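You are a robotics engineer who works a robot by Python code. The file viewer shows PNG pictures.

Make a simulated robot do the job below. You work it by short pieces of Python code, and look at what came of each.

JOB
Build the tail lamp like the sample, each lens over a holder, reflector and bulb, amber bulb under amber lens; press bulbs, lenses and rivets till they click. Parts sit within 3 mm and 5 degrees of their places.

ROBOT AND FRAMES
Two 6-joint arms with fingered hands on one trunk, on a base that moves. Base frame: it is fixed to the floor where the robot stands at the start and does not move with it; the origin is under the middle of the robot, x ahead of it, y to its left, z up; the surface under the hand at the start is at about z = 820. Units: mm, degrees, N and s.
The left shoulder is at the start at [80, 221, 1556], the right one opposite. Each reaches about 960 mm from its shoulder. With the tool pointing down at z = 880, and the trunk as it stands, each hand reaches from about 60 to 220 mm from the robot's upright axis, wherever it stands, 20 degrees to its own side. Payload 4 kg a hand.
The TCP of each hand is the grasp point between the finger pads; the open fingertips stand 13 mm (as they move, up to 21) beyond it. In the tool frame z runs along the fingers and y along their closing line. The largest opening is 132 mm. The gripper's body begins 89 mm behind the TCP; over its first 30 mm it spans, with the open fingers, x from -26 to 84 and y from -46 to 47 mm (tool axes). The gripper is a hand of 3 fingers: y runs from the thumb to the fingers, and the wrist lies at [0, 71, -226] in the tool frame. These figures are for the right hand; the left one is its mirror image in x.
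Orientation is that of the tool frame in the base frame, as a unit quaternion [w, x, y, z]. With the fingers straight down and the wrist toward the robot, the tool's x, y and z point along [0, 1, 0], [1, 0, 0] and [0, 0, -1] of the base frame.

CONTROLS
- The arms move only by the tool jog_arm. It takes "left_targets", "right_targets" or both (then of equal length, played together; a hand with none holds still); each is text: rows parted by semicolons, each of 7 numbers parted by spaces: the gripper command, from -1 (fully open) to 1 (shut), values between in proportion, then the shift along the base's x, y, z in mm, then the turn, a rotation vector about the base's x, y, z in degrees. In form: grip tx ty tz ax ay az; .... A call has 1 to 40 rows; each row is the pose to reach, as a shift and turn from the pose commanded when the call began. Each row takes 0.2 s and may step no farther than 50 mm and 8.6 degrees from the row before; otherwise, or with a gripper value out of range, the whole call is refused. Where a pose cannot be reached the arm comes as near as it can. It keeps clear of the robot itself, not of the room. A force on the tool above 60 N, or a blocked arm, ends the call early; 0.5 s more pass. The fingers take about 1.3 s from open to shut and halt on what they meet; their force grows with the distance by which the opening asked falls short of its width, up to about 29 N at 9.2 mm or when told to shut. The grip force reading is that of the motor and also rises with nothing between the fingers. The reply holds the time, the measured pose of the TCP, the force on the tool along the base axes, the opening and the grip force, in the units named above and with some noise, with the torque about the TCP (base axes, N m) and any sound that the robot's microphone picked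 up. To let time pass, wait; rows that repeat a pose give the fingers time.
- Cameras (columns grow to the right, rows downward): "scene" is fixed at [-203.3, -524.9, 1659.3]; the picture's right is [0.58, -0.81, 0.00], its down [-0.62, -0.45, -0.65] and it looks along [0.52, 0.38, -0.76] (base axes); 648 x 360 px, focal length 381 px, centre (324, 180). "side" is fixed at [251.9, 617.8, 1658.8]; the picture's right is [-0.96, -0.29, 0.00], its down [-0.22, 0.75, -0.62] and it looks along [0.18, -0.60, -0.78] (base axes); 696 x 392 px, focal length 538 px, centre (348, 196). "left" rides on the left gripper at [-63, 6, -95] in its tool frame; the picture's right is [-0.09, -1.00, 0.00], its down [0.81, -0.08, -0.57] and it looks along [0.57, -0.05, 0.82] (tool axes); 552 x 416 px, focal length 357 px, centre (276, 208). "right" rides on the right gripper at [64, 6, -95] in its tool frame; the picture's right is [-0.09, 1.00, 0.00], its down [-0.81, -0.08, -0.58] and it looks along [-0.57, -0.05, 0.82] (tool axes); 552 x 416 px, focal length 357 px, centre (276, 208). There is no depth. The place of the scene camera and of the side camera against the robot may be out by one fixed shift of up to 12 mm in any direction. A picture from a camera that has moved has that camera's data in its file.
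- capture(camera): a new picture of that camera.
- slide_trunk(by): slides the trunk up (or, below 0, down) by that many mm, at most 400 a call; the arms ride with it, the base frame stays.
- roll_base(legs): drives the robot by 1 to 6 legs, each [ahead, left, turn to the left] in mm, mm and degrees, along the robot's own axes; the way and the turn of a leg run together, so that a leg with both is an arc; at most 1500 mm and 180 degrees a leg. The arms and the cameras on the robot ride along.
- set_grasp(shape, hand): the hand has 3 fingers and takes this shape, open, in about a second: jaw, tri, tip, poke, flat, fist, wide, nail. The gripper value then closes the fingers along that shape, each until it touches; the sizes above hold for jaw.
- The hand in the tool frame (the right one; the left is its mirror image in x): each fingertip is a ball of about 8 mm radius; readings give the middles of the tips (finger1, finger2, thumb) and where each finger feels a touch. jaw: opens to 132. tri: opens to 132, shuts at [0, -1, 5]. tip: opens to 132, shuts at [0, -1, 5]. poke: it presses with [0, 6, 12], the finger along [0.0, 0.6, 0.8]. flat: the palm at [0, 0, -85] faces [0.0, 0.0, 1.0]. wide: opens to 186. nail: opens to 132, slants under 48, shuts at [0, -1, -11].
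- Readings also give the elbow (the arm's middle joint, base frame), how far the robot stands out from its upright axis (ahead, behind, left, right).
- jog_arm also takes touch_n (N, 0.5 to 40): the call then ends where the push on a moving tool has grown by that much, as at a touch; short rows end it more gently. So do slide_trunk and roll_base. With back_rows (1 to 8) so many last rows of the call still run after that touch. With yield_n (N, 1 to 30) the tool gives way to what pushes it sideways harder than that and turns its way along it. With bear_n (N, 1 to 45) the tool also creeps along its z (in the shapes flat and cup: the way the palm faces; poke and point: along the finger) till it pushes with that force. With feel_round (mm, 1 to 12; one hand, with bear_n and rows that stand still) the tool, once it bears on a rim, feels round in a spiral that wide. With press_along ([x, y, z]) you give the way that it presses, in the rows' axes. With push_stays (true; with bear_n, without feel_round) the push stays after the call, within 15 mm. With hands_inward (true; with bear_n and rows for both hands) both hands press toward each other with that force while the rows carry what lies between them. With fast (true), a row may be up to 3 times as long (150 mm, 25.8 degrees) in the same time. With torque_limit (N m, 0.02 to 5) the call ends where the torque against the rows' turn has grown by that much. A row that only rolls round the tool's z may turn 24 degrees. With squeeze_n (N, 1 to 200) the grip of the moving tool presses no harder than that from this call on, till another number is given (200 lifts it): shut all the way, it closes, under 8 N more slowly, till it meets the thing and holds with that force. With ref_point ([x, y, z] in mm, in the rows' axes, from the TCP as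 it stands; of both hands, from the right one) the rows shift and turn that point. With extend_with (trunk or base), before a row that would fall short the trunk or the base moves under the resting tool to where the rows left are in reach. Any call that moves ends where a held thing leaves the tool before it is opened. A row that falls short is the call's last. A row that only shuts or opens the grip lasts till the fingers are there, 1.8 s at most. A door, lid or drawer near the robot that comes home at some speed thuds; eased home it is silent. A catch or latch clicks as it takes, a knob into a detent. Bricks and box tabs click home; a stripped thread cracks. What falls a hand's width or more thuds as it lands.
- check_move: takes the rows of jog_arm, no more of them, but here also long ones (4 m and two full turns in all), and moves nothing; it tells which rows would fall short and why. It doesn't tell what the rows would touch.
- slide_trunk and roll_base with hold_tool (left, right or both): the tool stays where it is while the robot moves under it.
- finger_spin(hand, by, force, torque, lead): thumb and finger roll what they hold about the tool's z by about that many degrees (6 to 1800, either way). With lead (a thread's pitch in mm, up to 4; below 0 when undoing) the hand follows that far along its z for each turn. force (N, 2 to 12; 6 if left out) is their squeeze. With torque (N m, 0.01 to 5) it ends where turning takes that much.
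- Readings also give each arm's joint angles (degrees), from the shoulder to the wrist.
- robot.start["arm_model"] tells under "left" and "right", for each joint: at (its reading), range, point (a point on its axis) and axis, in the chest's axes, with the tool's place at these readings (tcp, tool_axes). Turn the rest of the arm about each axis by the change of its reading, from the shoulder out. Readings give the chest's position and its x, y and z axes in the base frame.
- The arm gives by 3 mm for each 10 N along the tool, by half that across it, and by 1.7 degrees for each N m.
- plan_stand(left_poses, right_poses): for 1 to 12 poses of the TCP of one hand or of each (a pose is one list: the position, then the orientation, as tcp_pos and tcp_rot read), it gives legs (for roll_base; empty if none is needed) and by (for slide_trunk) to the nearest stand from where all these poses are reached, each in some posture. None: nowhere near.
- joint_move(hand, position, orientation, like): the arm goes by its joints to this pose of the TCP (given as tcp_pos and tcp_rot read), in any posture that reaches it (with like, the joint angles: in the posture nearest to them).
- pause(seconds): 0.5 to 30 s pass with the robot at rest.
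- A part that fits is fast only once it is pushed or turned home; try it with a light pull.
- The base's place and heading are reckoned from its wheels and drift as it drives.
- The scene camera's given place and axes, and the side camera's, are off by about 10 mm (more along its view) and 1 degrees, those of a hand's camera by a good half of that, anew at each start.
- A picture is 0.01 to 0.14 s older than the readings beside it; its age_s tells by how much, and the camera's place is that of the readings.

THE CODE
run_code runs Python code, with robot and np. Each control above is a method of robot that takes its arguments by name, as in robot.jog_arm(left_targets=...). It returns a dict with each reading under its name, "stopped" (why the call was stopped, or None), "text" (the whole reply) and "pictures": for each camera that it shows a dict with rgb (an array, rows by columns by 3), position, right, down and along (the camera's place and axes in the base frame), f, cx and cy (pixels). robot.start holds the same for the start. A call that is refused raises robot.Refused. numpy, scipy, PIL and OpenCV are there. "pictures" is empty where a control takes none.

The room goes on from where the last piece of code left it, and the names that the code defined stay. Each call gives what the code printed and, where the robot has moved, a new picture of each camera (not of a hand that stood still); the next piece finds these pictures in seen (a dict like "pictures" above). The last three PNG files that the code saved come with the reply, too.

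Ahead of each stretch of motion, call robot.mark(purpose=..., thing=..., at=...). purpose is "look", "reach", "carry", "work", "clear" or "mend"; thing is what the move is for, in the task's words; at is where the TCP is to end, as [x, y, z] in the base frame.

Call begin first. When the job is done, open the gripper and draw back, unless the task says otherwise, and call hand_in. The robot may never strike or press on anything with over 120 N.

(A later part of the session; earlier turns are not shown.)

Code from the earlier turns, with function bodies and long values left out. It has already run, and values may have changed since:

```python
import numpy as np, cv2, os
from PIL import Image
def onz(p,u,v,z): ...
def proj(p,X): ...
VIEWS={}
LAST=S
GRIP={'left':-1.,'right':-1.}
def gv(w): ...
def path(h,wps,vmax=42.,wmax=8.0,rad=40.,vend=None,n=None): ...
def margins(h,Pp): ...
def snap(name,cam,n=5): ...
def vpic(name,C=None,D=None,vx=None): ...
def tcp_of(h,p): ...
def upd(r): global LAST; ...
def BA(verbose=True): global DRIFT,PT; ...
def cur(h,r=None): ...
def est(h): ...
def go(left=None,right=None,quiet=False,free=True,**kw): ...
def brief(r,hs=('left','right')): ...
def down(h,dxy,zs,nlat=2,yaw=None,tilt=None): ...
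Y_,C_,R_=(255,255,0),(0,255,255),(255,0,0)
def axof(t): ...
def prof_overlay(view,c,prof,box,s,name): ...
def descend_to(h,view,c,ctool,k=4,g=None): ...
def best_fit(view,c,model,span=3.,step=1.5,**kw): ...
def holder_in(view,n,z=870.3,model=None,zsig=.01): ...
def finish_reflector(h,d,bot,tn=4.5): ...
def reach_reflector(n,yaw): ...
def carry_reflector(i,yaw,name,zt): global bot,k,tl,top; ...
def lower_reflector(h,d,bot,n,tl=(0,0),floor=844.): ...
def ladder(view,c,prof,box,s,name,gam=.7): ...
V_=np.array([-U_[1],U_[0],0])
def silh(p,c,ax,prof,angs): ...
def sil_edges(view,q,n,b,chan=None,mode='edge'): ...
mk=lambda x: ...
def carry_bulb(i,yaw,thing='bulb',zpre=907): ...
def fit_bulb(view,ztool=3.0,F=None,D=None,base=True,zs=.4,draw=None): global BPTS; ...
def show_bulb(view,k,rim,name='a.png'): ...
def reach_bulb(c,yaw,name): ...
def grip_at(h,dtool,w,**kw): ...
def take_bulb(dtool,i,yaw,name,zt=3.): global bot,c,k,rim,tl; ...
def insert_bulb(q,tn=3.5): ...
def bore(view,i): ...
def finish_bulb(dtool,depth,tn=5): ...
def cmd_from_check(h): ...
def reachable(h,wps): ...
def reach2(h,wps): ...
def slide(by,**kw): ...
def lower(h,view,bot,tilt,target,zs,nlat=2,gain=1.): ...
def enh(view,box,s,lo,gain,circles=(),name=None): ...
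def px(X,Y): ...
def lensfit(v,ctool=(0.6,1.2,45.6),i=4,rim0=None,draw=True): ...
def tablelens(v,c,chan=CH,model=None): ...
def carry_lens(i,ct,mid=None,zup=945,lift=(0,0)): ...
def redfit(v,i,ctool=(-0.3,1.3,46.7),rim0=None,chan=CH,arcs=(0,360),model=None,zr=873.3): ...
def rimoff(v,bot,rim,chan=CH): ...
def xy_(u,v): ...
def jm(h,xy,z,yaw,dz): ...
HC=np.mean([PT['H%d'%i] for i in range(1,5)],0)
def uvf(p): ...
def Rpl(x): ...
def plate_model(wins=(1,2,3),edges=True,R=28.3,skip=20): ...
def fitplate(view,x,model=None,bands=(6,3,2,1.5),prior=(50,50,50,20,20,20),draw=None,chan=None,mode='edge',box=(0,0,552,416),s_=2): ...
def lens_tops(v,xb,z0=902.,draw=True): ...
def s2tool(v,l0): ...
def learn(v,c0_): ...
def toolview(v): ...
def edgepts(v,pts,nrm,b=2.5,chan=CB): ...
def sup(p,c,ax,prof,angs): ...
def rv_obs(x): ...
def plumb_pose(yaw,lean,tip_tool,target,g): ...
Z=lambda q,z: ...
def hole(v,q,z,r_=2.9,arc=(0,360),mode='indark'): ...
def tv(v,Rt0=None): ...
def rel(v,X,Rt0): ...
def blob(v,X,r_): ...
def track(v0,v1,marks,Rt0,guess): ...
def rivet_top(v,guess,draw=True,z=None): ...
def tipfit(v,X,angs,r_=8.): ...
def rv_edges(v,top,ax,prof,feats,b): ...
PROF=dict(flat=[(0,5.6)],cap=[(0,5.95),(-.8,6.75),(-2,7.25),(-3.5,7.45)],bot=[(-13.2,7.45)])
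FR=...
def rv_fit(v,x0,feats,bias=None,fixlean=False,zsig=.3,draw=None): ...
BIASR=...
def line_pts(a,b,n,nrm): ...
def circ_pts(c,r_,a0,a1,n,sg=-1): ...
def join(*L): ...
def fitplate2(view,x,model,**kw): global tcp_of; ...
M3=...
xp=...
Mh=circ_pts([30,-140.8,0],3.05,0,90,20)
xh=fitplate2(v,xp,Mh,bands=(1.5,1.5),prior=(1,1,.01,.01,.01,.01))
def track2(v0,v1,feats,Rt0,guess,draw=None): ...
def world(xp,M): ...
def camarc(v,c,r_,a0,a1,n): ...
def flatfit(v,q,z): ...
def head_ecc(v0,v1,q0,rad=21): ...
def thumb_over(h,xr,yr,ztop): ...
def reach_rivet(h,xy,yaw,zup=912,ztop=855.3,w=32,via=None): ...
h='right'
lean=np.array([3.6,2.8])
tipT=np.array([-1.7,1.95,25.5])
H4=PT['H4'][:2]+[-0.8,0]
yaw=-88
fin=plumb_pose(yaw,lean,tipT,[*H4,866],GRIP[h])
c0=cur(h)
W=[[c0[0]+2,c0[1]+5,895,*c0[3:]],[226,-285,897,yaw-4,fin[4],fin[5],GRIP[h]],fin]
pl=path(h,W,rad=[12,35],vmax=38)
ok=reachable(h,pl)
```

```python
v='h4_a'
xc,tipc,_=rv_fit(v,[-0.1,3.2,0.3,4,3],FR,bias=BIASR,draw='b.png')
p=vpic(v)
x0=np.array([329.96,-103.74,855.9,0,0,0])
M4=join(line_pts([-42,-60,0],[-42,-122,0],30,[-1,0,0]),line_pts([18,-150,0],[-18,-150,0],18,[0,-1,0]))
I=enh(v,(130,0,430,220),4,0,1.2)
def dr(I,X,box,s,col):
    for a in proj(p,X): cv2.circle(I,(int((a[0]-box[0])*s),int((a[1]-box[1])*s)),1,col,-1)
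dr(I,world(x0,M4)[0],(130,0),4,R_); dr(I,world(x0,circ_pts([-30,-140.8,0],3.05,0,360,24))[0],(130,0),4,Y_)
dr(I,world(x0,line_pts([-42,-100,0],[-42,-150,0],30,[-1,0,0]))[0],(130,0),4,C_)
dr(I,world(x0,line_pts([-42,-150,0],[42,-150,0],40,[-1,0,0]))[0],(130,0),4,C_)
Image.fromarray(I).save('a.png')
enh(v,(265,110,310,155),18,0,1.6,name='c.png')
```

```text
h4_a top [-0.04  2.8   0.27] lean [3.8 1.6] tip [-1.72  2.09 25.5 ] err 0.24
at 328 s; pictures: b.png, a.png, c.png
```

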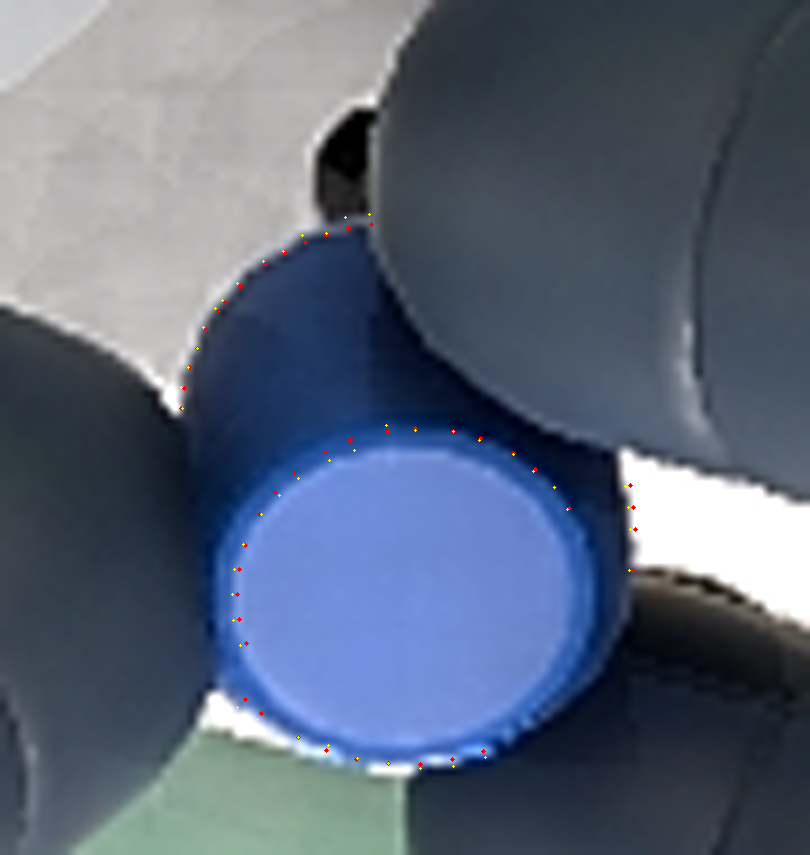

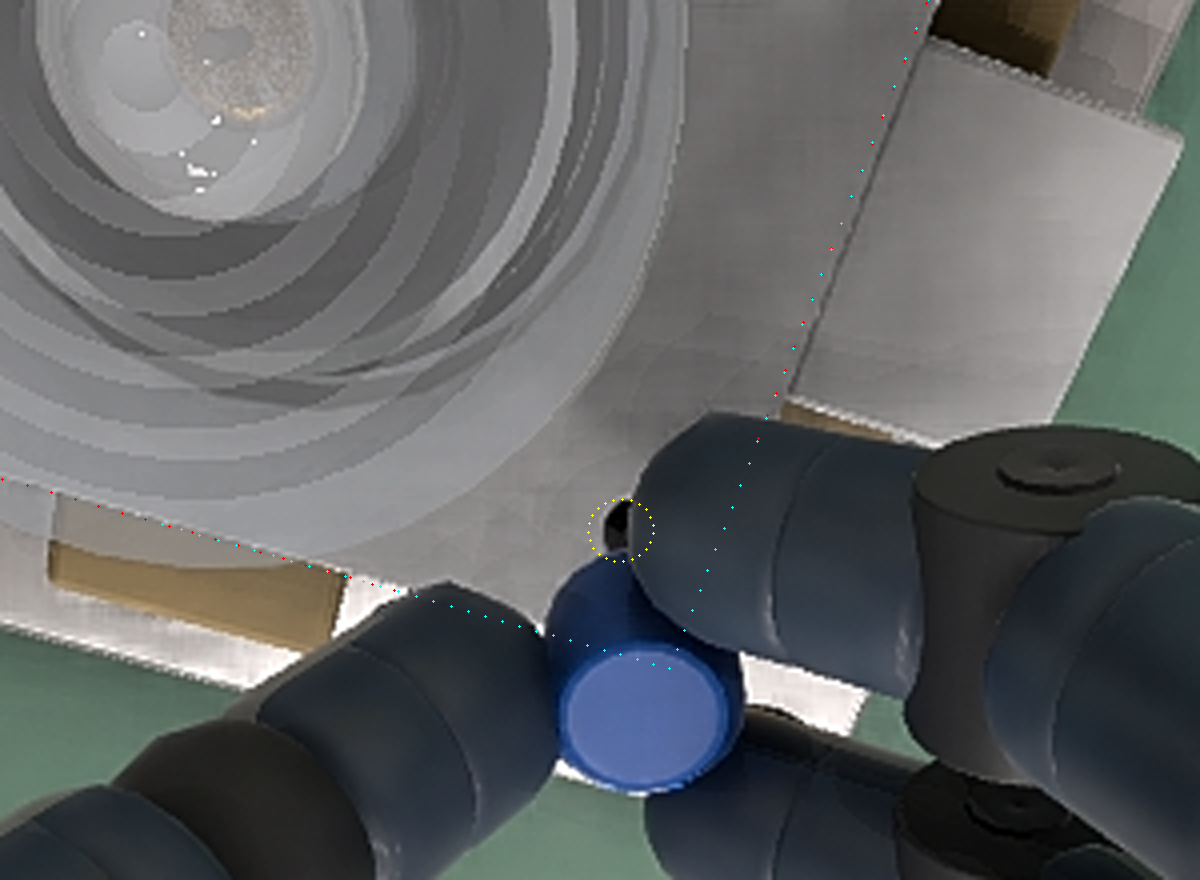

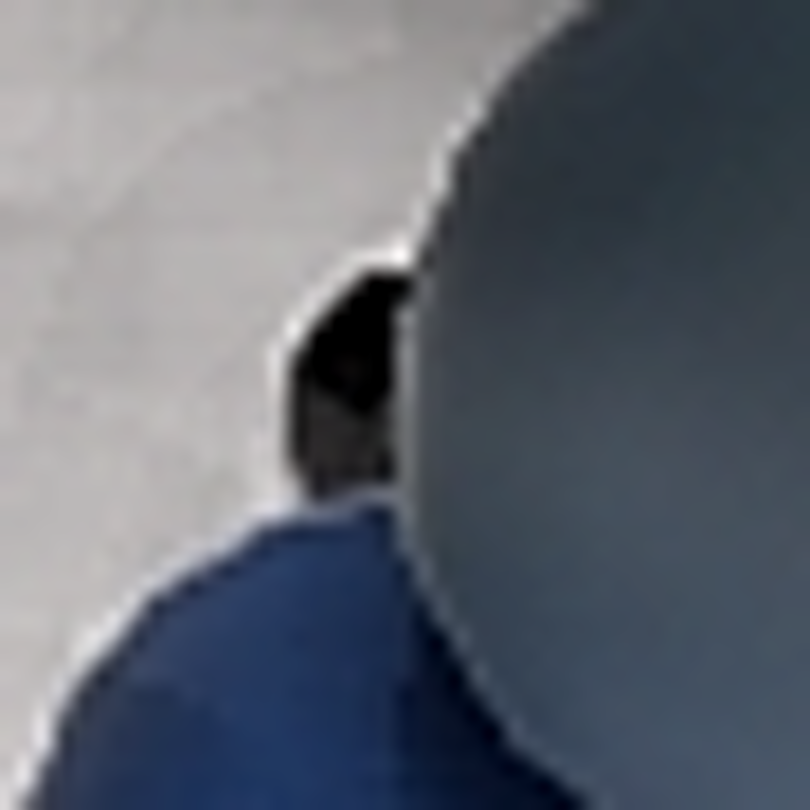

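```python
x0=np.array([329.96,-103.74,855.9,0,0,0]); x0[:3]-=1.5*V_
# which angles of the hole are visible
for a in range(0,360,20):
    X=world(x0,circ_pts([-30,-140.8,0],3.05,a,a,1))[0]; print(a,proj(p,X).round(1),end='; ')
print()
M4=join(line_pts([-42,-92,0],[-42,-119,0],24,[-1,0,0]),line_pts([17,-150,0],[-16,-150,0],16,[0,-1,0]),circ_pts([-30,-140.8,0],3.05,25,125,16))
xp=fitplate2(v,x0,M4,bands=(4,2.5,1.5),prior=(50,50,.3,.2,.1,.1),draw='a.png',box=(130,0,430,220),s_=4)
Mh=circ_pts([-30,-140.8,0],3.05,25,125,16)
xh=fitplate2(v,xp,Mh,bands=(2,1.5),prior=(3,3,.01,.01,.01,.01))
Pt,Rt0=tcp_of('right',VIEWS[v]['pic'])
for x_ in (xp,xh):
    H=world(x_,(np.array([[-30,-140.8,0.]]),np.zeros((1,3))))[0][0]
    print('hole',H.round(2),'rel',rel(v,H,Rt0).round(2),'tip',(Rt0@tipc).round(2),'need',(rel(v,H,Rt0)-Rt0@tipc).round(2))
print('axis',(Rt0@np.array([np.radians(xc[3]),np.radians(xc[4]),-1])*57.3).round(1))
```

```text
0 [[291.7 126.3]]; 20 [[288.9 126. ]]; 40 [[286.1 126.6]]; 60 [[283.7 128.1]]; 80 [[281.9 130.3]]; 100 [[281.  132.9]]; 120 [[281.1 135.6]]; 140 [[282.1 138.1]]; 160 [[284. 140.]]; 180 [[286.4 141.2]]; 200 [[289.2 141.6]]; 220 [[291.9 141. ]]; 240 [[294.3 139.5]]; 260 [[296.1 137.4]]; 280 [[297.  134.8]]; 300 [[297.  132.1]]; 320 [[296.  129.6]]; 340 [[294.2 127.6]]; 
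h4_a centre [ 329.64 -104.96  855.91] uv [345.1  23.7 855.9] yaw,pitch(about u),roll(about v) [0.11 0.   0.  ] | tool [  81.22 -114.62   37.73] yaw in tool -52.58 pitch -1.03 roll 4.41 err 0.15
h4_a centre [ 329.7  -105.    855.91] uv [345.2  23.7 855.9] yaw,pitch(about u),roll(about v) [0.11 0.   0.  ] | tool [  81.29 -114.58   37.73] yaw in tool -52.58 pitch -1.03 roll 4.41 err 0.10
hole [ 250.16 -224.99  855.91] rel [  0.44  -4.54 -37.83] tip [  0.01  -3.29 -25.44] need [  0.43  -1.25 -12.4 ]
hole [ 250.23 -225.03  855.91] rel [  0.51  -4.58 -37.83] tip [  0.01  -3.29 -25.44] need [  0.5   -1.29 -12.4 ]
axis [ 0.1  1.1 57.4]
at 328 s; pictures: a.png
```

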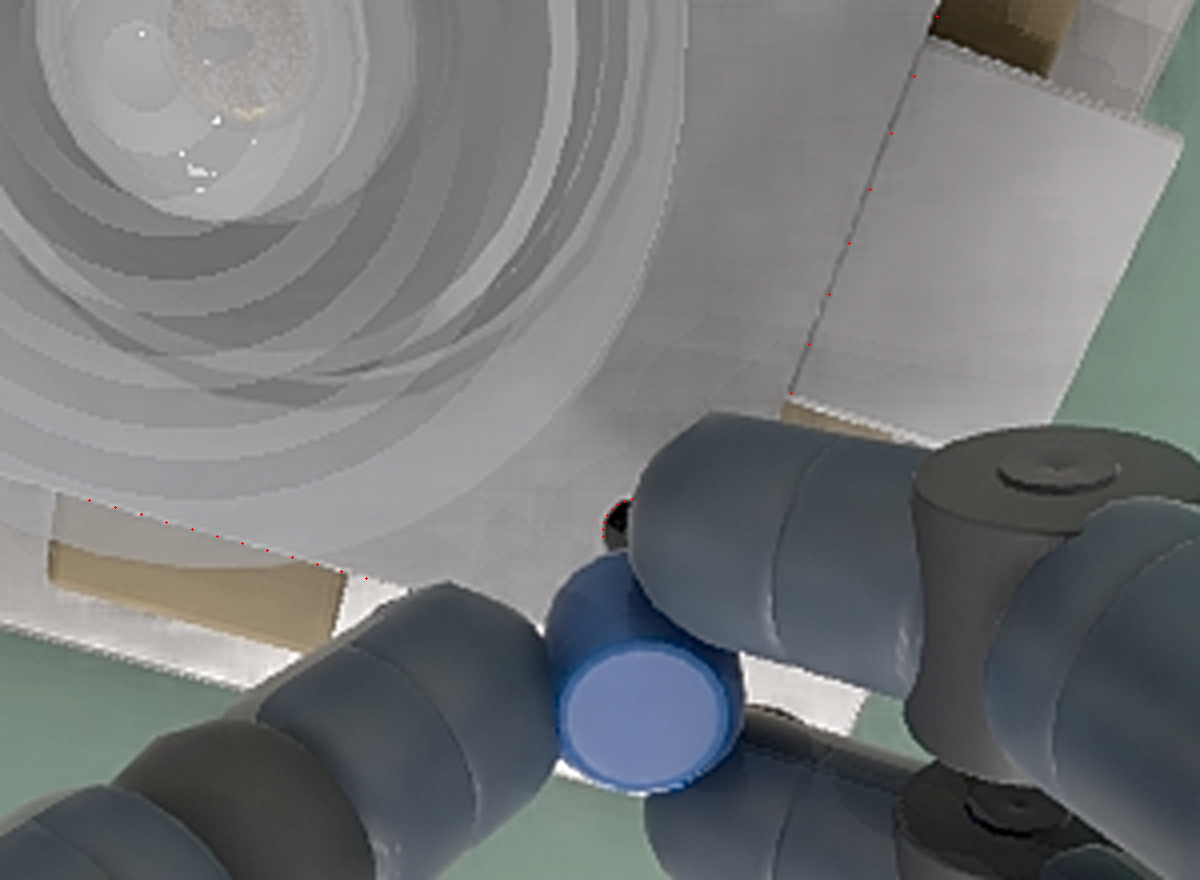

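```python
c=cur(h)
pl=down(h,(0.47,-1.27),c[2]-np.array([3.5,7,9.4,10.3,10.3]),nlat=2)
r=go(right=pl,touch_n=4)
snap('h4_b','right')
FT4=world(xp,join(line_pts([-42,-92,0],[-42,-119,0],24,[-1,0,0]),line_pts([12,-150,0],[-14,-150,0],16,[0,-1,0])))
mv=track2('h4_a','h4_b',FT4,Rt0,[0.47,-1.27,-10.3],draw='a.png')
x2,tip2,_=rv_fit('h4_b',xc,FR,bias=BIASR)
print('need',(rel('h4_a',H,Rt0)-Rt0@tipc-mv).round(2))
```

```text
t=329.1 stopped=None
  right est [ 252.4 -221.8  882.5  -88.2   -2.4   -3.9] cmd [ 250.8 -221.8  881.7] F [-0.5, -0.5, 0.7] T [0.01, 0.0, -0.02] w 7.1 gf 5.0
   > right_touch: [[6.9, 7.8, 4.9], [-6.3, 9.1, 4.6], [0.4, -4.5, 3.1]]
move [ -81.06  -90.97 -107.62    0.  ] err nan 0
h4_b top [-0.19  2.59  0.27] lean [1.  0.7] tip [-0.64  2.29 25.57] err 0.23
need [81.56 89.68 95.22]
at 329 s; pictures: scene, right, side, a.png
```

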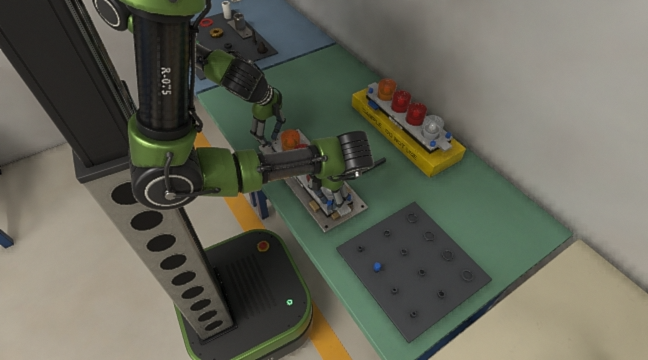

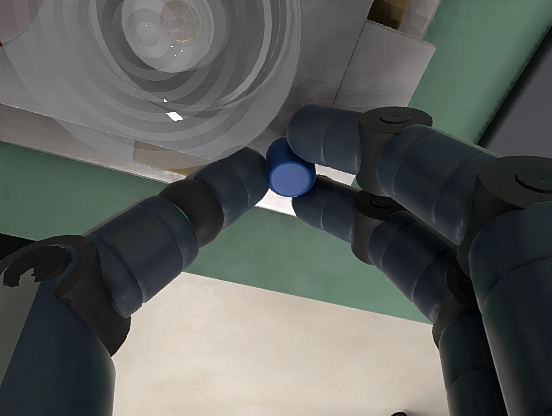

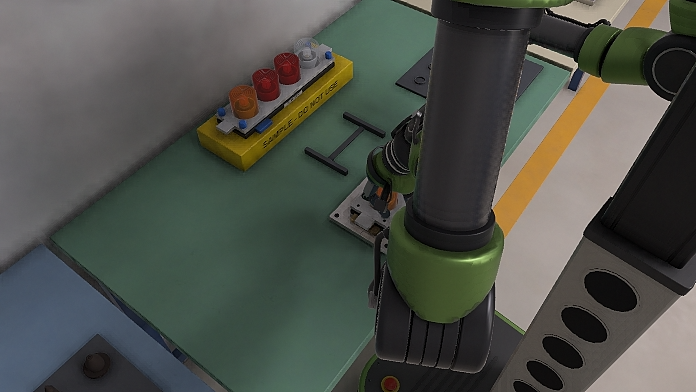

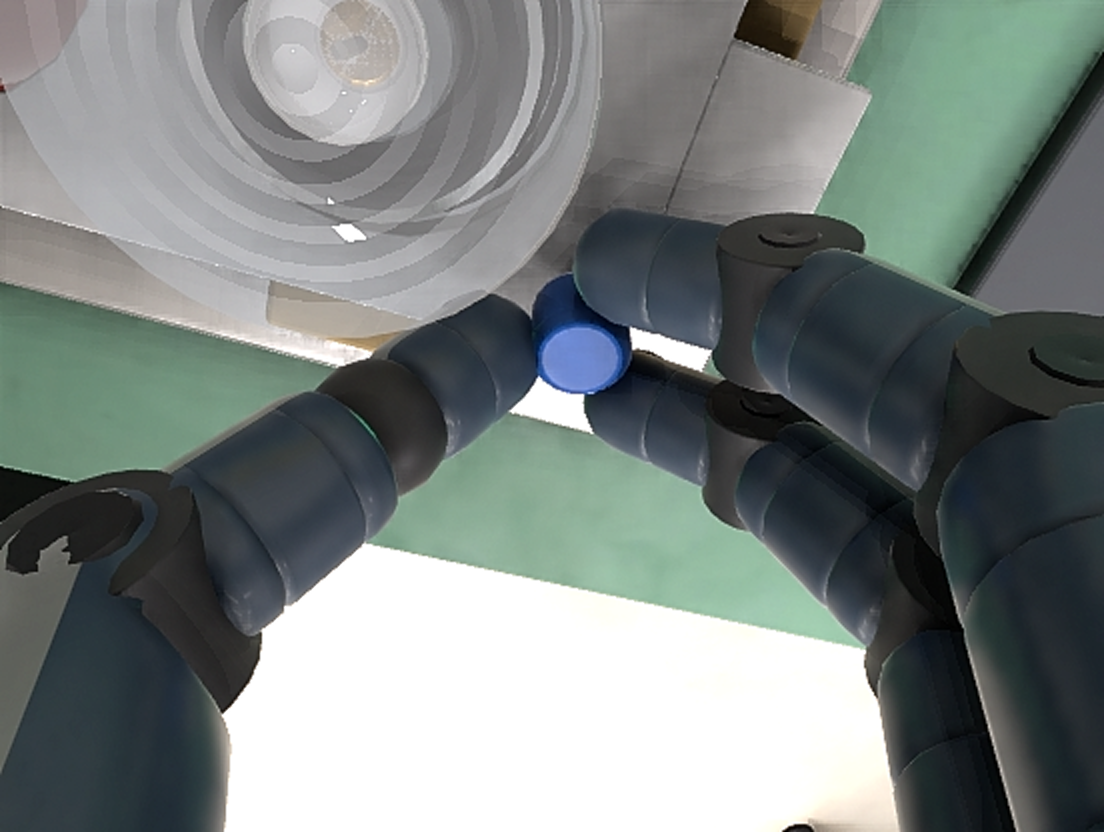

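```python
pa=vpic('h4_a');Rp=Rpl(xp)
for nm,q,z in (('tab corner',(425.5,34),855.9),('tab root',(362,10),855.9),('tab side',(398,106),855.9),('tab root2',(327,99),855.9),('plate edge',(20,128),832.5),('plate edge',(190,171),832.5)):
    print(nm,(Rp.T@(onz(pa,*q,z)-xp[:3])).round(2))
```

```text
tab corner [  15.42 -173.16   -0.01]
tab root [  15.29 -149.98   -0.01]
tab side [  -8.69 -175.7    -0.01]
tab root2 [ -14.11 -149.83   -0.01]
plate edge [-69.23 -34.02 -23.42]
plate edge [ -68.32 -106.87  -23.41]
at 329 s; pictures: none, as the robot has not moved
```

```python
FT4=world(xp,join(line_pts([-42,-60,0],[-42,-88,0],14,[-1,0,0]),line_pts([-42,-94,0],[-42,-108,0],14,[-1,0,0]),line_pts([12,-150,0],[-10,-150,0],14,[0,-1,0]),
   line_pts([15.3,-153,0],[15.3,-163,0],14,[1,0,0]),line_pts([13,-173.6,0],[-7,-175.5,0],16,[0,-1,0]),line_pts([-69,-45,-23.4],[-68.6,-85,-23.4],16,[-1,0,0])))
mv=track2('h4_a','h4_b',FT4,Rt0,[1.5,-1.27,-10.8],draw='a.png')
x2,tip2,_=rv_fit('h4_b',xc,FR,bias=BIASR,draw='b.png')
print('need',(rel('h4_a',H,Rt0)-Rt0@tipc-mv).round(2),(rel('h4_a',H,Rt0)-Rt0@tip2-mv).round(2))
for i in range(3):
    snap('tmp','right'); rv_fit('tmp',xc,FR,bias=BIASR)
```

```text
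move [  1.83  -1.27 -11.76  -0.14] err 0.30 64
h4_b top [-0.19  2.59  0.27] lean [1.  0.7] tip [-0.64  2.29 25.57] err 0.23
need [-1.33 -0.02 -0.63] [-2.42  0.15 -0.65]
tmp top [-0.19  2.59  0.27] lean [1.  0.7] tip [-0.61  2.3  25.57] err 0.26
tmp top [-0.2   2.6   0.27] lean [0.9 0.7] tip [-0.59  2.3  25.57] err 0.27
tmp top [-0.19  2.59  0.27] lean [0.9 0.6] tip [-0.6   2.31 25.57] err 0.27
at 329 s; pictures: a.png, b.png
```

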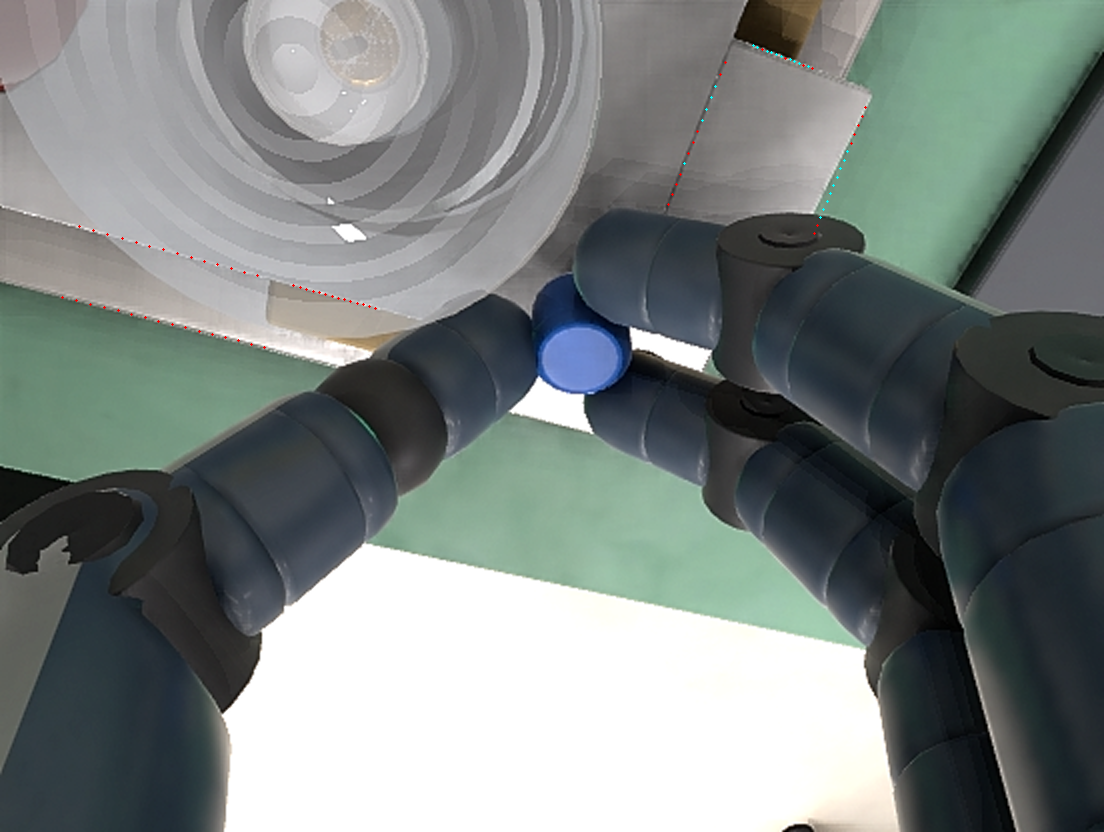

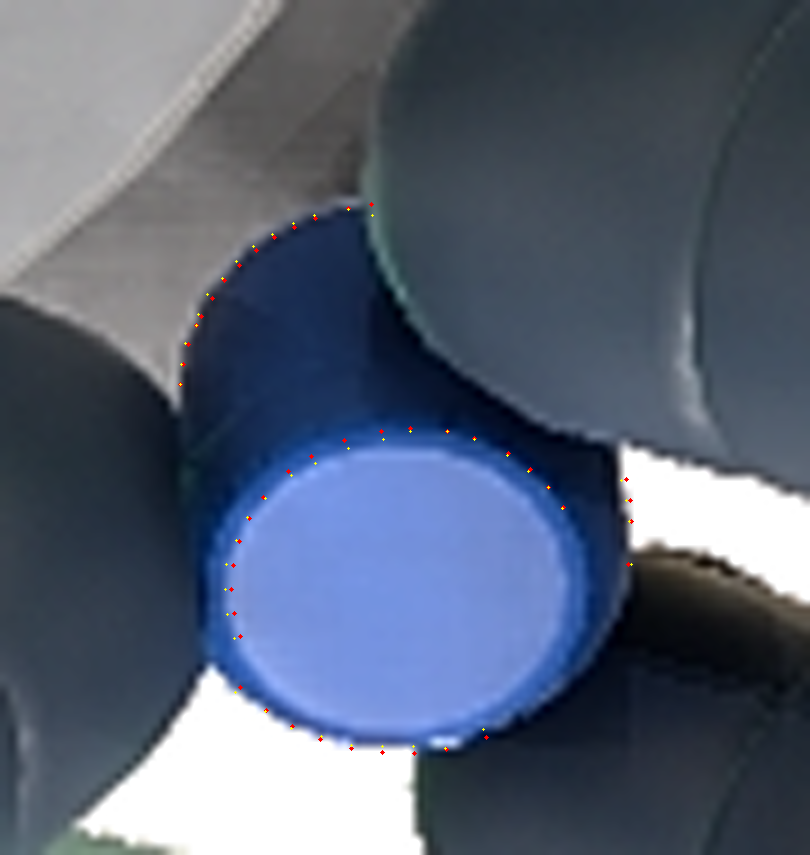

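```python
box=(255,125,330,210)
Is=[]
for vv in ('r3_c','h4_a','h4_b'):
    I=enh(vv,box,6,0,1.5); 
    for k in range(0,85,10): cv2.line(I,(0,k*6),(20,k*6),Y_,1)
    Is.append(I)
Image.fromarray(np.hstack(Is)).save('a.png')
print(FR); print(PROF)
for vv in ('r3_c','h4_a','h4_b'): print(VIEWS[vv]['st']['right_fingertips'],VIEWS[vv]['st']['right_touch'])
```

```text
[('flat', array([-200, -190, -180, -170, -160, -150, -140, -130, -120, -110, -100,
        -90,  -80,  -70,  -60,  -50,  -40,  -30]), 'flat'), ('cap', array([ 70,  78,  86,  94, 102, 110, 118, 126, 134]), 'e'), ('cap', array([-12,  -6,   0,   6]), 'e'), ('bot', array([-175, -169, -163, -157, -151, -145, -139, -133, -127, -121, -115,
       -109, -103,  -97]), 'e')]
{'flat': [(0, 5.6)], 'cap': [(0, 5.95), (-0.8, 6.75), (-2, 7.25), (-3.5, 7.45)], 'bot': [(-13.2, 7.45)]}
[[12.1, 10.9, 5.6], [-12.7, 11.0, 5.8], [0.4, -10.6, 2.7]] [[7.0, 6.4, 6.1], [-6.3, 7.3, 4.9], [-0.3, -4.1, 3.5]]
[[12.1, 10.9, 5.6], [-12.5, 9.8, 4.3], [0.4, -10.6, 2.7]] [[7.3, 6.8, 4.6], [-6.2, 7.8, 5.1], [0.3, -3.6, 3.2]]
[[12.1, 10.9, 5.6], [-11.7, 10.9, 5.2], [0.1, -12.0, 4.1]] [[6.9, 7.8, 4.9], [-6.3, 9.1, 4.6], [0.4, -4.5, 3.1]]
at 329 s; pictures: a.png
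```

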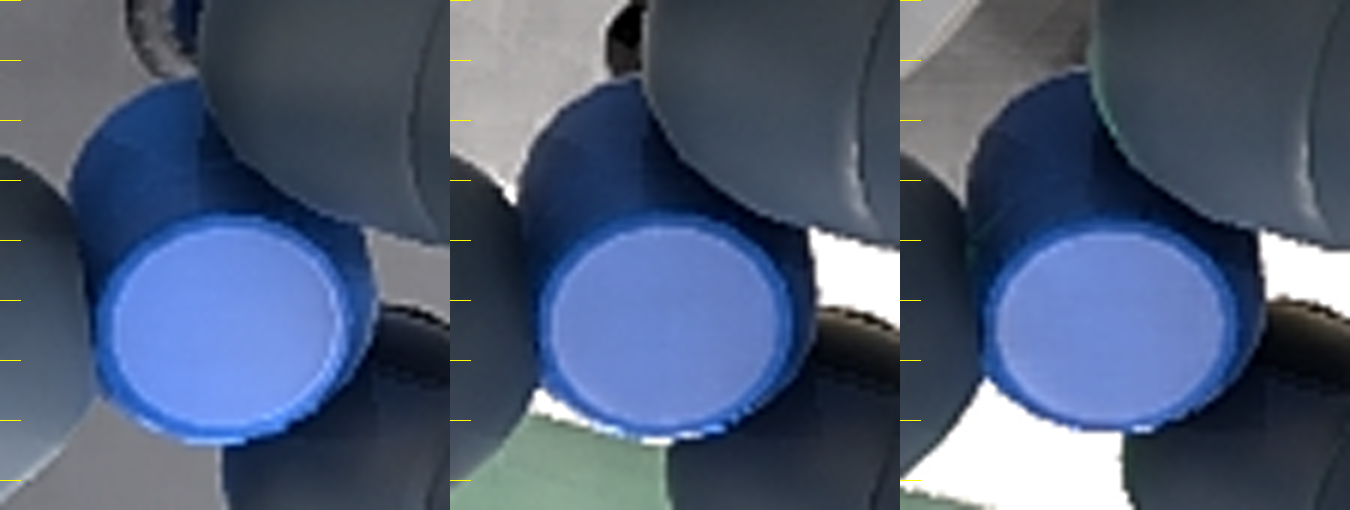

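```python
r=robot.pause(seconds=0.6); upd(r); brief(r,['right'])
snap('h4_c','right')
mv=track2('h4_a','h4_c',FT4,Rt0,[1.5,-1.27,-11.3])
x2,tip2,_=rv_fit('h4_c',xc,FR,bias=BIASR)
print('need',(rel('h4_a',H,Rt0)-Rt0@tip2-mv).round(2)); print(r['right_fingertips'])
```

```text
t=329.7 stopped=None
  right est [ 252.2 -221.8  882.6  -88.2   -2.4   -3.9] cmd [ 250.8 -221.8  881.7] F [-0.2, 0.5, 1.1] T [0.02, 0.02, 0.02] w 5.6 gf 5.0
   > left_mean force: [0.1, 0.05, 0.27]
   > right_mean force: [0.33, 0.0, -0.16]
   > right_touch: [[6.7, 7.3, 4.6], [-6.6, 8.3, 3.9], [-0.2, -3.6, 4.1]]
move [  1.99  -1.15 -11.24  -0.11] err 0.26 63
h4_c top [-0.31  2.42  0.32] lean [-1.2 -2.5] tip [ 0.22  3.55 25.59] err 0.28
need [-3.47  1.27 -1.26]
[[12.1, 10.9, 5.6], [-11.7, 10.9, 5.2], [0.4, -10.9, 4.3]]
at 330 s; pictures: scene, side
```

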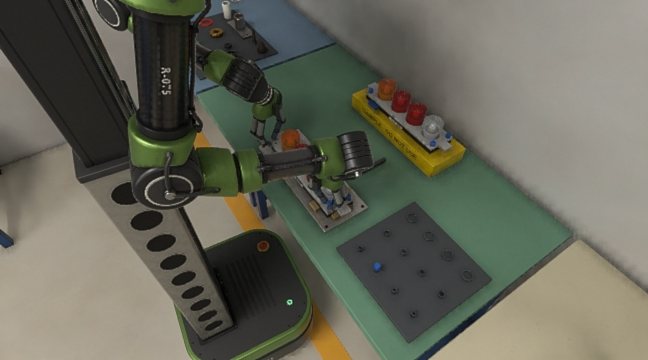

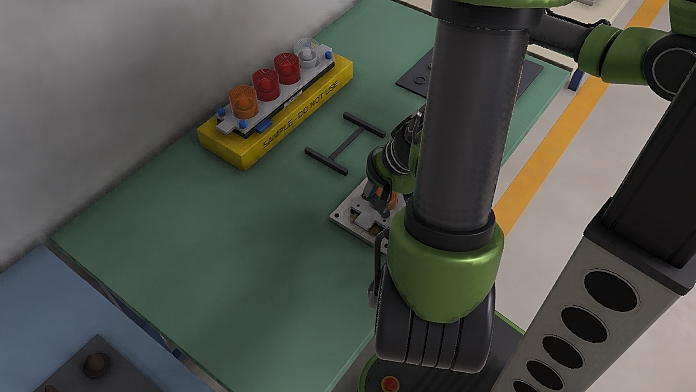

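```python
snap('h4_d','right')
x3,tip3,_=rv_fit('h4_d',x2,FR,bias=BIASR,draw='b.png')
x3b,tip3b,_=rv_fit('h4_d',x2,FR,bias=BIASR,zsig=3)
for vv in ('r3_c','h4_a','h4_b'): rv_fit(vv,xc,FR,bias=BIASR,zsig=3)
box=(240,105,345,225)
Is=[enh(vv,box,4,0,1.5) for vv in ('h4_a','h4_b','h4_d')]
Image.fromarray(np.hstack(Is)).save('a.png')
for vv in ('r4_c','h3_a','h3_b','h3_c','h3_d','h3_e','r3_c'):
    s=VIEWS[vv]['st']; print(vv,s['clock'],s['right_width'],s['right_gripper_force'],s['right_fingertips'],s.get('right_touch'))
```

```text
h4_d top [-0.33  2.42  0.36] lean [-1.3 -2.6] tip [ 0.22  3.55 25.63] err 0.25
h4_d top [-1.5   2.3   2.51] lean [-0.2 -1.1] tip [-1.4   2.81 27.81] err 0.14
r3_c top [ 0.17  3.2  -0.29] lean [4.9 3.7] tip [-1.98  1.56 24.87] err 0.17
h4_a top [-0.54  2.47  0.36] lean [ 1.4 -0.1] tip [-1.17  2.49 25.66] err 0.21
h4_b top [-0.19  2.58  0.28] lean [1.  0.7] tip [-0.65  2.29 25.58] err 0.26
r4_c 302.6 9.4 6.9 [[12.2, 11.3, 4.2], [-12.1, 10.8, 5.2], [-0.5, -10.7, 3.4]] [[6.3, 8.3, 4.6], [-5.8, 6.7, 5.8], [0.4, -4.8, 3.0]]
h3_a 305.6 9.3 7.3 [[12.2, 11.3, 4.2], [-11.9, 10.8, 4.0], [-0.5, -10.7, 3.4]] [[6.9, 7.9, 4.2], [-6.4, 6.7, 4.2], [-0.1, -4.3, 2.9]]
h3_b 306.7 9.3 6.9 [[12.2, 11.3, 4.2], [-11.9, 10.8, 4.0], [-0.5, -10.7, 3.4]] [[5.6, 8.1, 3.7], [-6.1, 7.4, 4.0], [-0.3, -3.9, 3.1]]
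h3_c 308.4 8.8 7.1 [[12.6, 9.8, 4.7], [-12.6, 8.9, 4.4], [0.2, -9.3, 3.6]] [[7.1, 6.9, 4.2], [-7.0, 5.9, 3.6], [2.3, -4.1, 3.0]]
h3_d 309.1 6.7 4.5 [[12.0, 10.0, 5.3], [-12.6, 8.9, 4.4], [-0.1, -11.2, 3.3]] [[6.8, 7.2, 4.8], [-7.3, 5.8, 4.0], [1.1, -4.2, 3.4]]
h3_e 310.6 6.6 5.0 [[12.0, 9.3, 4.4], [-12.6, 8.9, 4.4], [-0.1, -11.2, 3.3]] [[6.6, 6.5, 5.8], [-7.1, 6.0, 4.3], [1.0, -3.8, 2.9]]
r3_c 324.7 8.9 6.9 [[12.1, 10.9, 5.6], [-12.7, 11.0, 5.8], [0.4, -10.6, 2.7]] [[7.0, 6.4, 6.1], [-6.3, 7.3, 4.9], [-0.3, -4.1, 3.5]]
at 330 s; pictures: b.png, a.png
```

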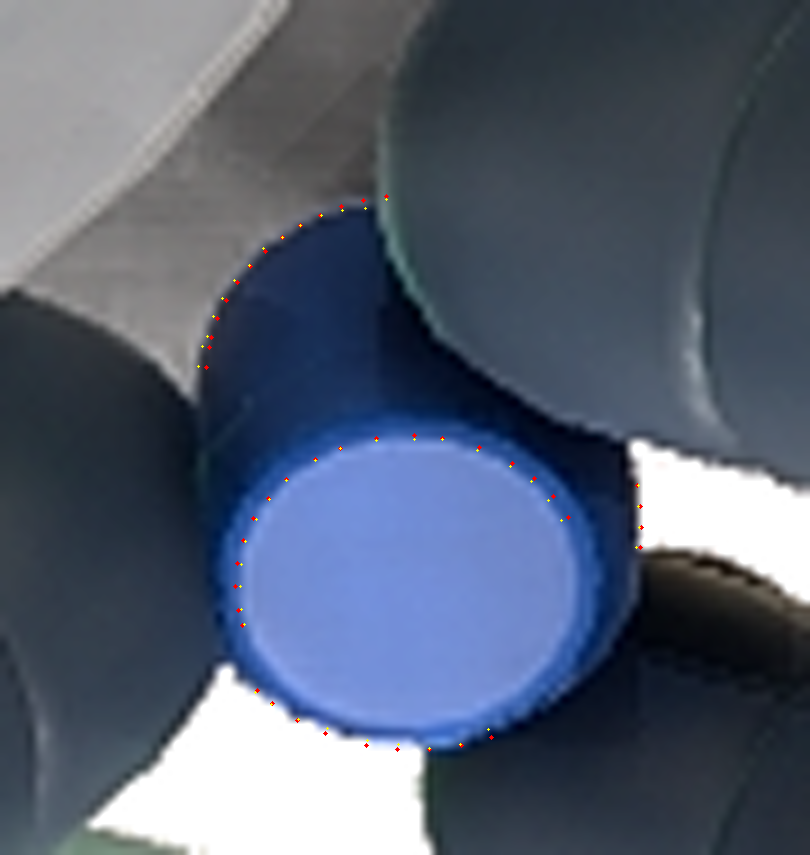

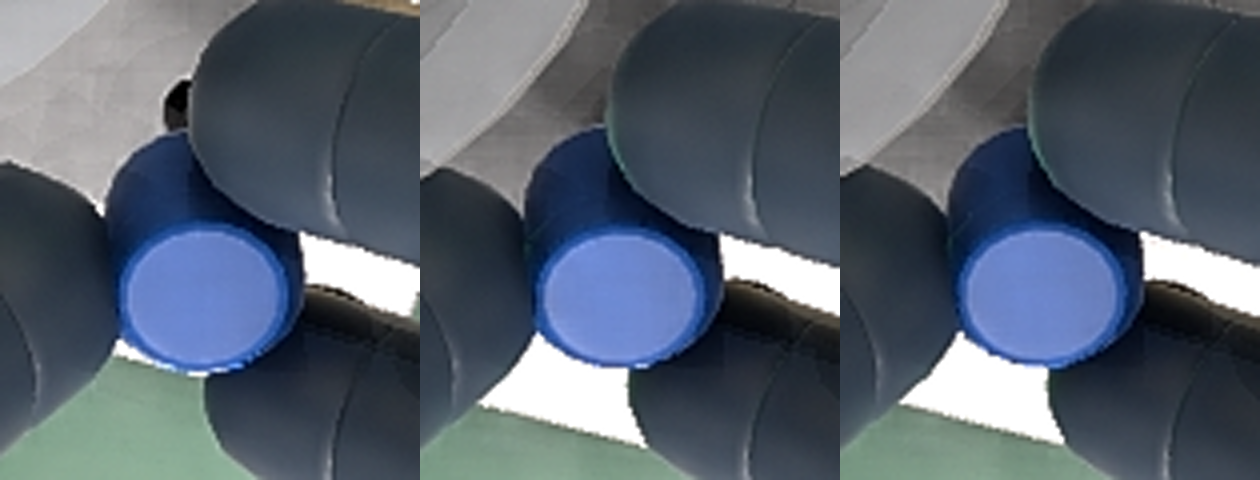

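```python
c=cur(h)
pl=down(h,(-2.5,0.9),c[2]-np.array([-0.3,-0.3,0.3,1.1,1.9,2.7,3.5]),nlat=1)
r=go(right=pl,touch_n=2.5)
snap('h4_e','right')
mv=track2('h4_a','h4_e',FT4,Rt0,[-0.5,-0.3,-14.5])
x4,tip4,_=rv_fit('h4_e',x3b,FR,bias=BIASR,zsig=3,draw='b.png')
print('need',(rel('h4_a',H,Rt0)-Rt0@tip4-mv).round(2),'top need',(rel('h4_a',H,Rt0)-Rt0@x4[:3]-mv).round(2))
box=(240,105,345,225)
Image.fromarray(np.hstack([enh(vv,box,4,0,1.5) for vv in ('h4_a','h4_d','h4_e')])).save('a.png')
```

```text
t=331.3 stopped=None
  right est [ 249.2 -220.4  880.5  -88.3   -2.4   -3.9] cmd [ 248.3 -220.9  878.2] F [-0.3, -0.3, -0.5] T [0.02, 0.01, 0.01] w 5.6 gf 4.6
   > right_touch: [[6.5, 7.0, 5.8], [-6.3, 8.6, 5.5], [0.0, -4.3, 4.3]]
move [ -0.72   0.04 -13.63  -0.14] err 0.25 66
h4_e top [-1.76  2.25  2.99] lean [ 0.4 -1.5] tip [-1.95  2.92 28.28] err 0.12
need [ 1.26 -0.36  3.99] top need [  2.73  -2.17 -21.2 ]
at 331 s; pictures: scene, side, b.png, a.png
```

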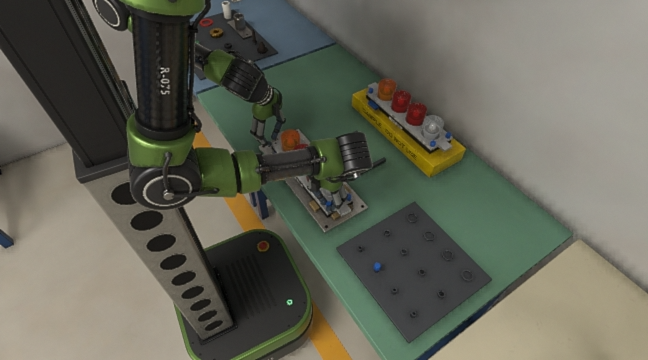

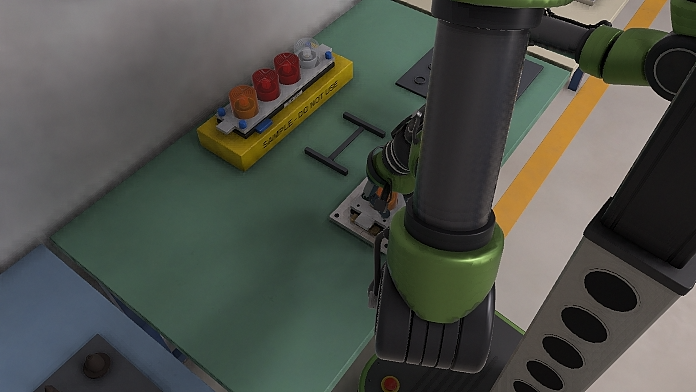

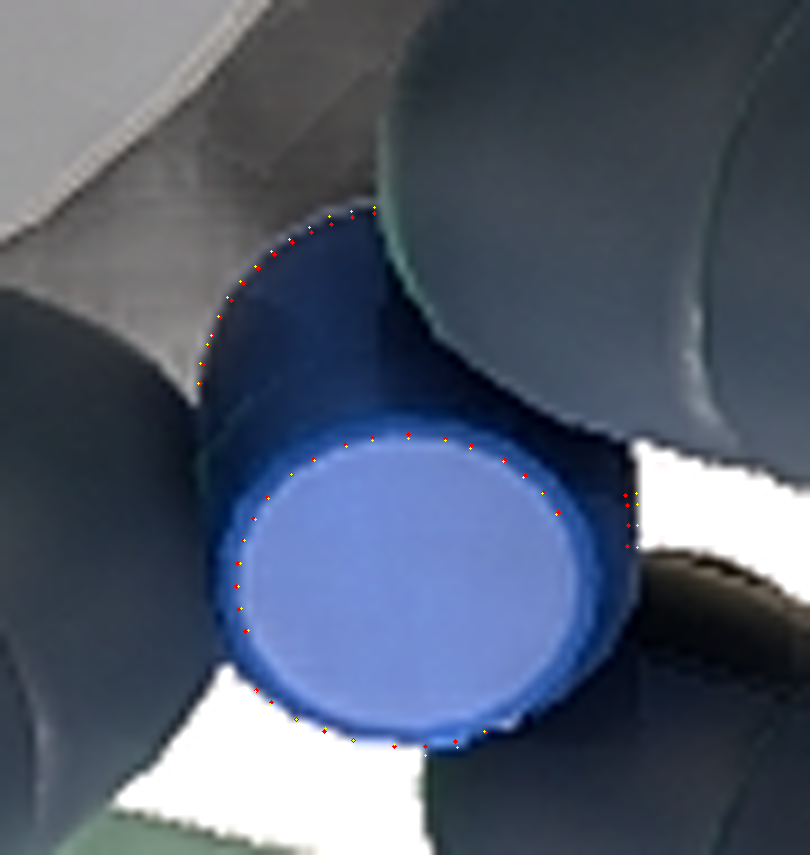

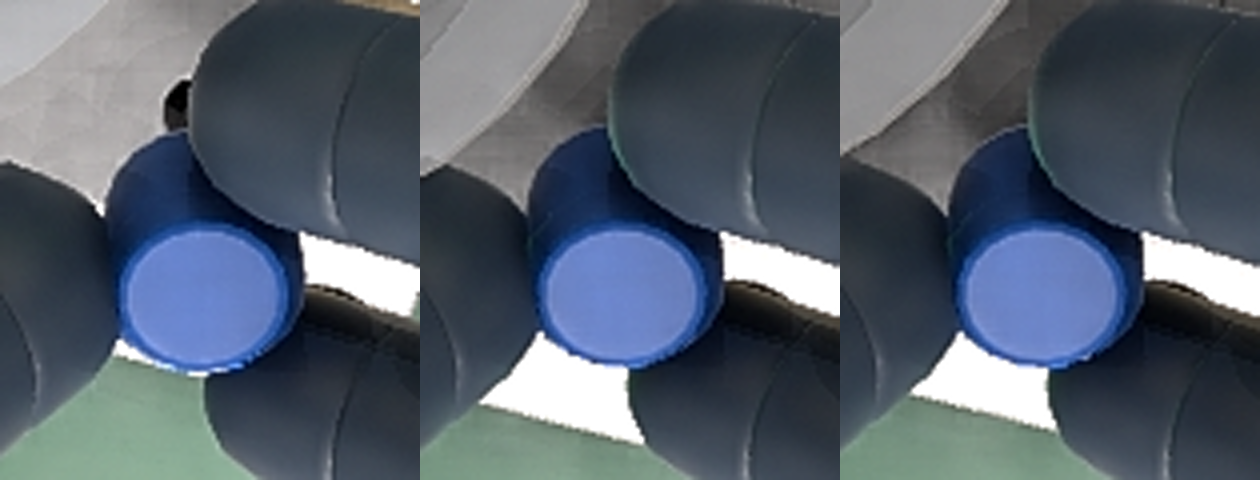

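```python
c=cur(h)
pl=down(h,(1.4,-1.9),c[2]-np.array([0.8,1.7,2.7,3.8,5,6.2,7.2]),nlat=4)
r=go(right=pl,touch_n=4)
snap('h4_f','right')
mv=track2('h4_a','h4_f',FT4,Rt0,[0.6,-1.9,-13.6+est(h)[2]-880.5],draw='a.png')
x4,tip4,_=rv_fit('h4_f',x4,FR,bias=BIASR,zsig=3)
print('need',(rel('h4_a',H,Rt0)-Rt0@tip4-mv).round(2),'top need',(rel('h4_a',H,Rt0)-Rt0@x4[:3]-mv).round(2))
```

```text
t=333.3 stopped=None
  right est [ 250.5 -221.8  871.8  -88.2   -2.4   -3.9] cmd [ 249.7 -222.8  871. ] F [-1.1, 0.5, 0.2] T [0.0, 0.03, 0.01] w 5.6 gf 6.5
   > right_touch: [[7.2, 7.1, 5.1], [-5.3, 7.5, 4.9], [0.2, -4.8, 5.2]]
move [  0.06  -1.28 -22.14  -0.06] err 0.21 66
h4_f top [-0.18  2.87  0.26] lean [1.7 0.3] tip [-0.91  2.74 25.55] err 0.17
need [-0.39  0.62  9.73] top need [  0.52  -0.41 -15.53]
at 333 s; pictures: scene, right, side, a.png
```

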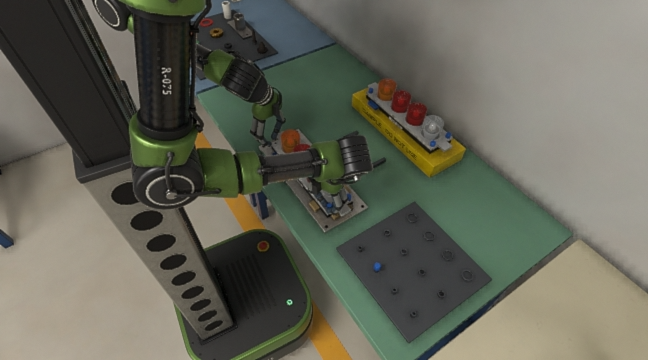

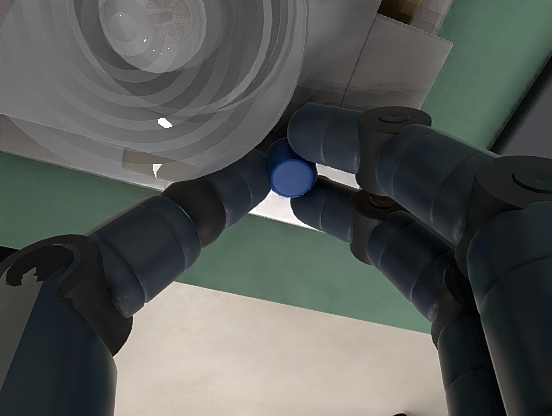

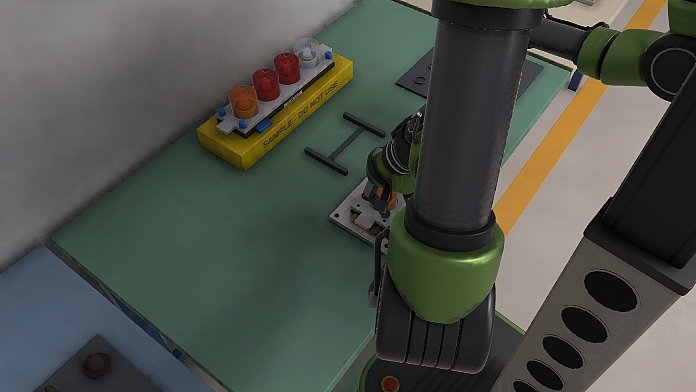

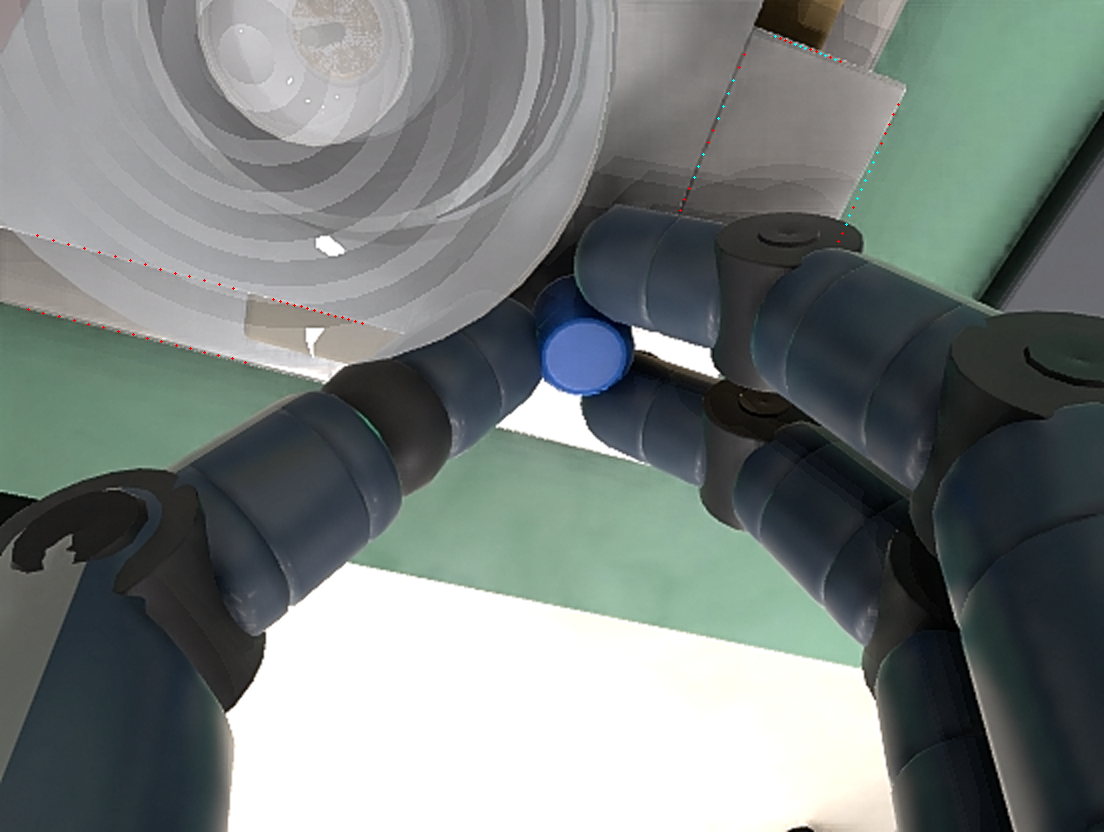

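```python
c=cur(h);e=c.copy();e[2]+=0.8;e[6]=gv(28)
r=go(right=[e,e])
snap('h4_g','right')
x5,tip5,_=rv_fit('h4_g',x4,FR,bias=BIASR,zsig=3)
mv=track2('h4_a','h4_g',FT4,Rt0,[0.1,-1.3,-21.4])
print('need',(rel('h4_a',H,Rt0)-Rt0@tip5-mv).round(2),'top need',(rel('h4_a',H,Rt0)-Rt0@x5[:3]-mv).round(2),r['right_fingertips'])
enh('h4_g',(0,0,552,416),2,0,1.6,name='a.png')
```

```text
t=334.7 stopped=None
  right est [ 249.3 -222.5  872.2  -88.3   -2.4   -3.9] cmd [ 249.7 -222.8  871.8] F [0.4, 0.6, 0.6] T [0.02, 0.01, 0.05] w 27.6 gf 0.0
h4_g top [-0.88  2.13  3.78] lean [5.  3.4] tip [-3.06  0.64 28.94] err 0.11
move [ -0.23  -2.01 -21.48  -0.12] err 0.37 64
need [ 1.89 -0.52 12.7 ] top need [  1.3   -0.23 -12.59] [[11.9, 21.6, 5.3], [-12.2, 22.4, 5.1], [-0.3, -23.3, 3.8]]
at 335 s; pictures: scene, right, side, a.png
```

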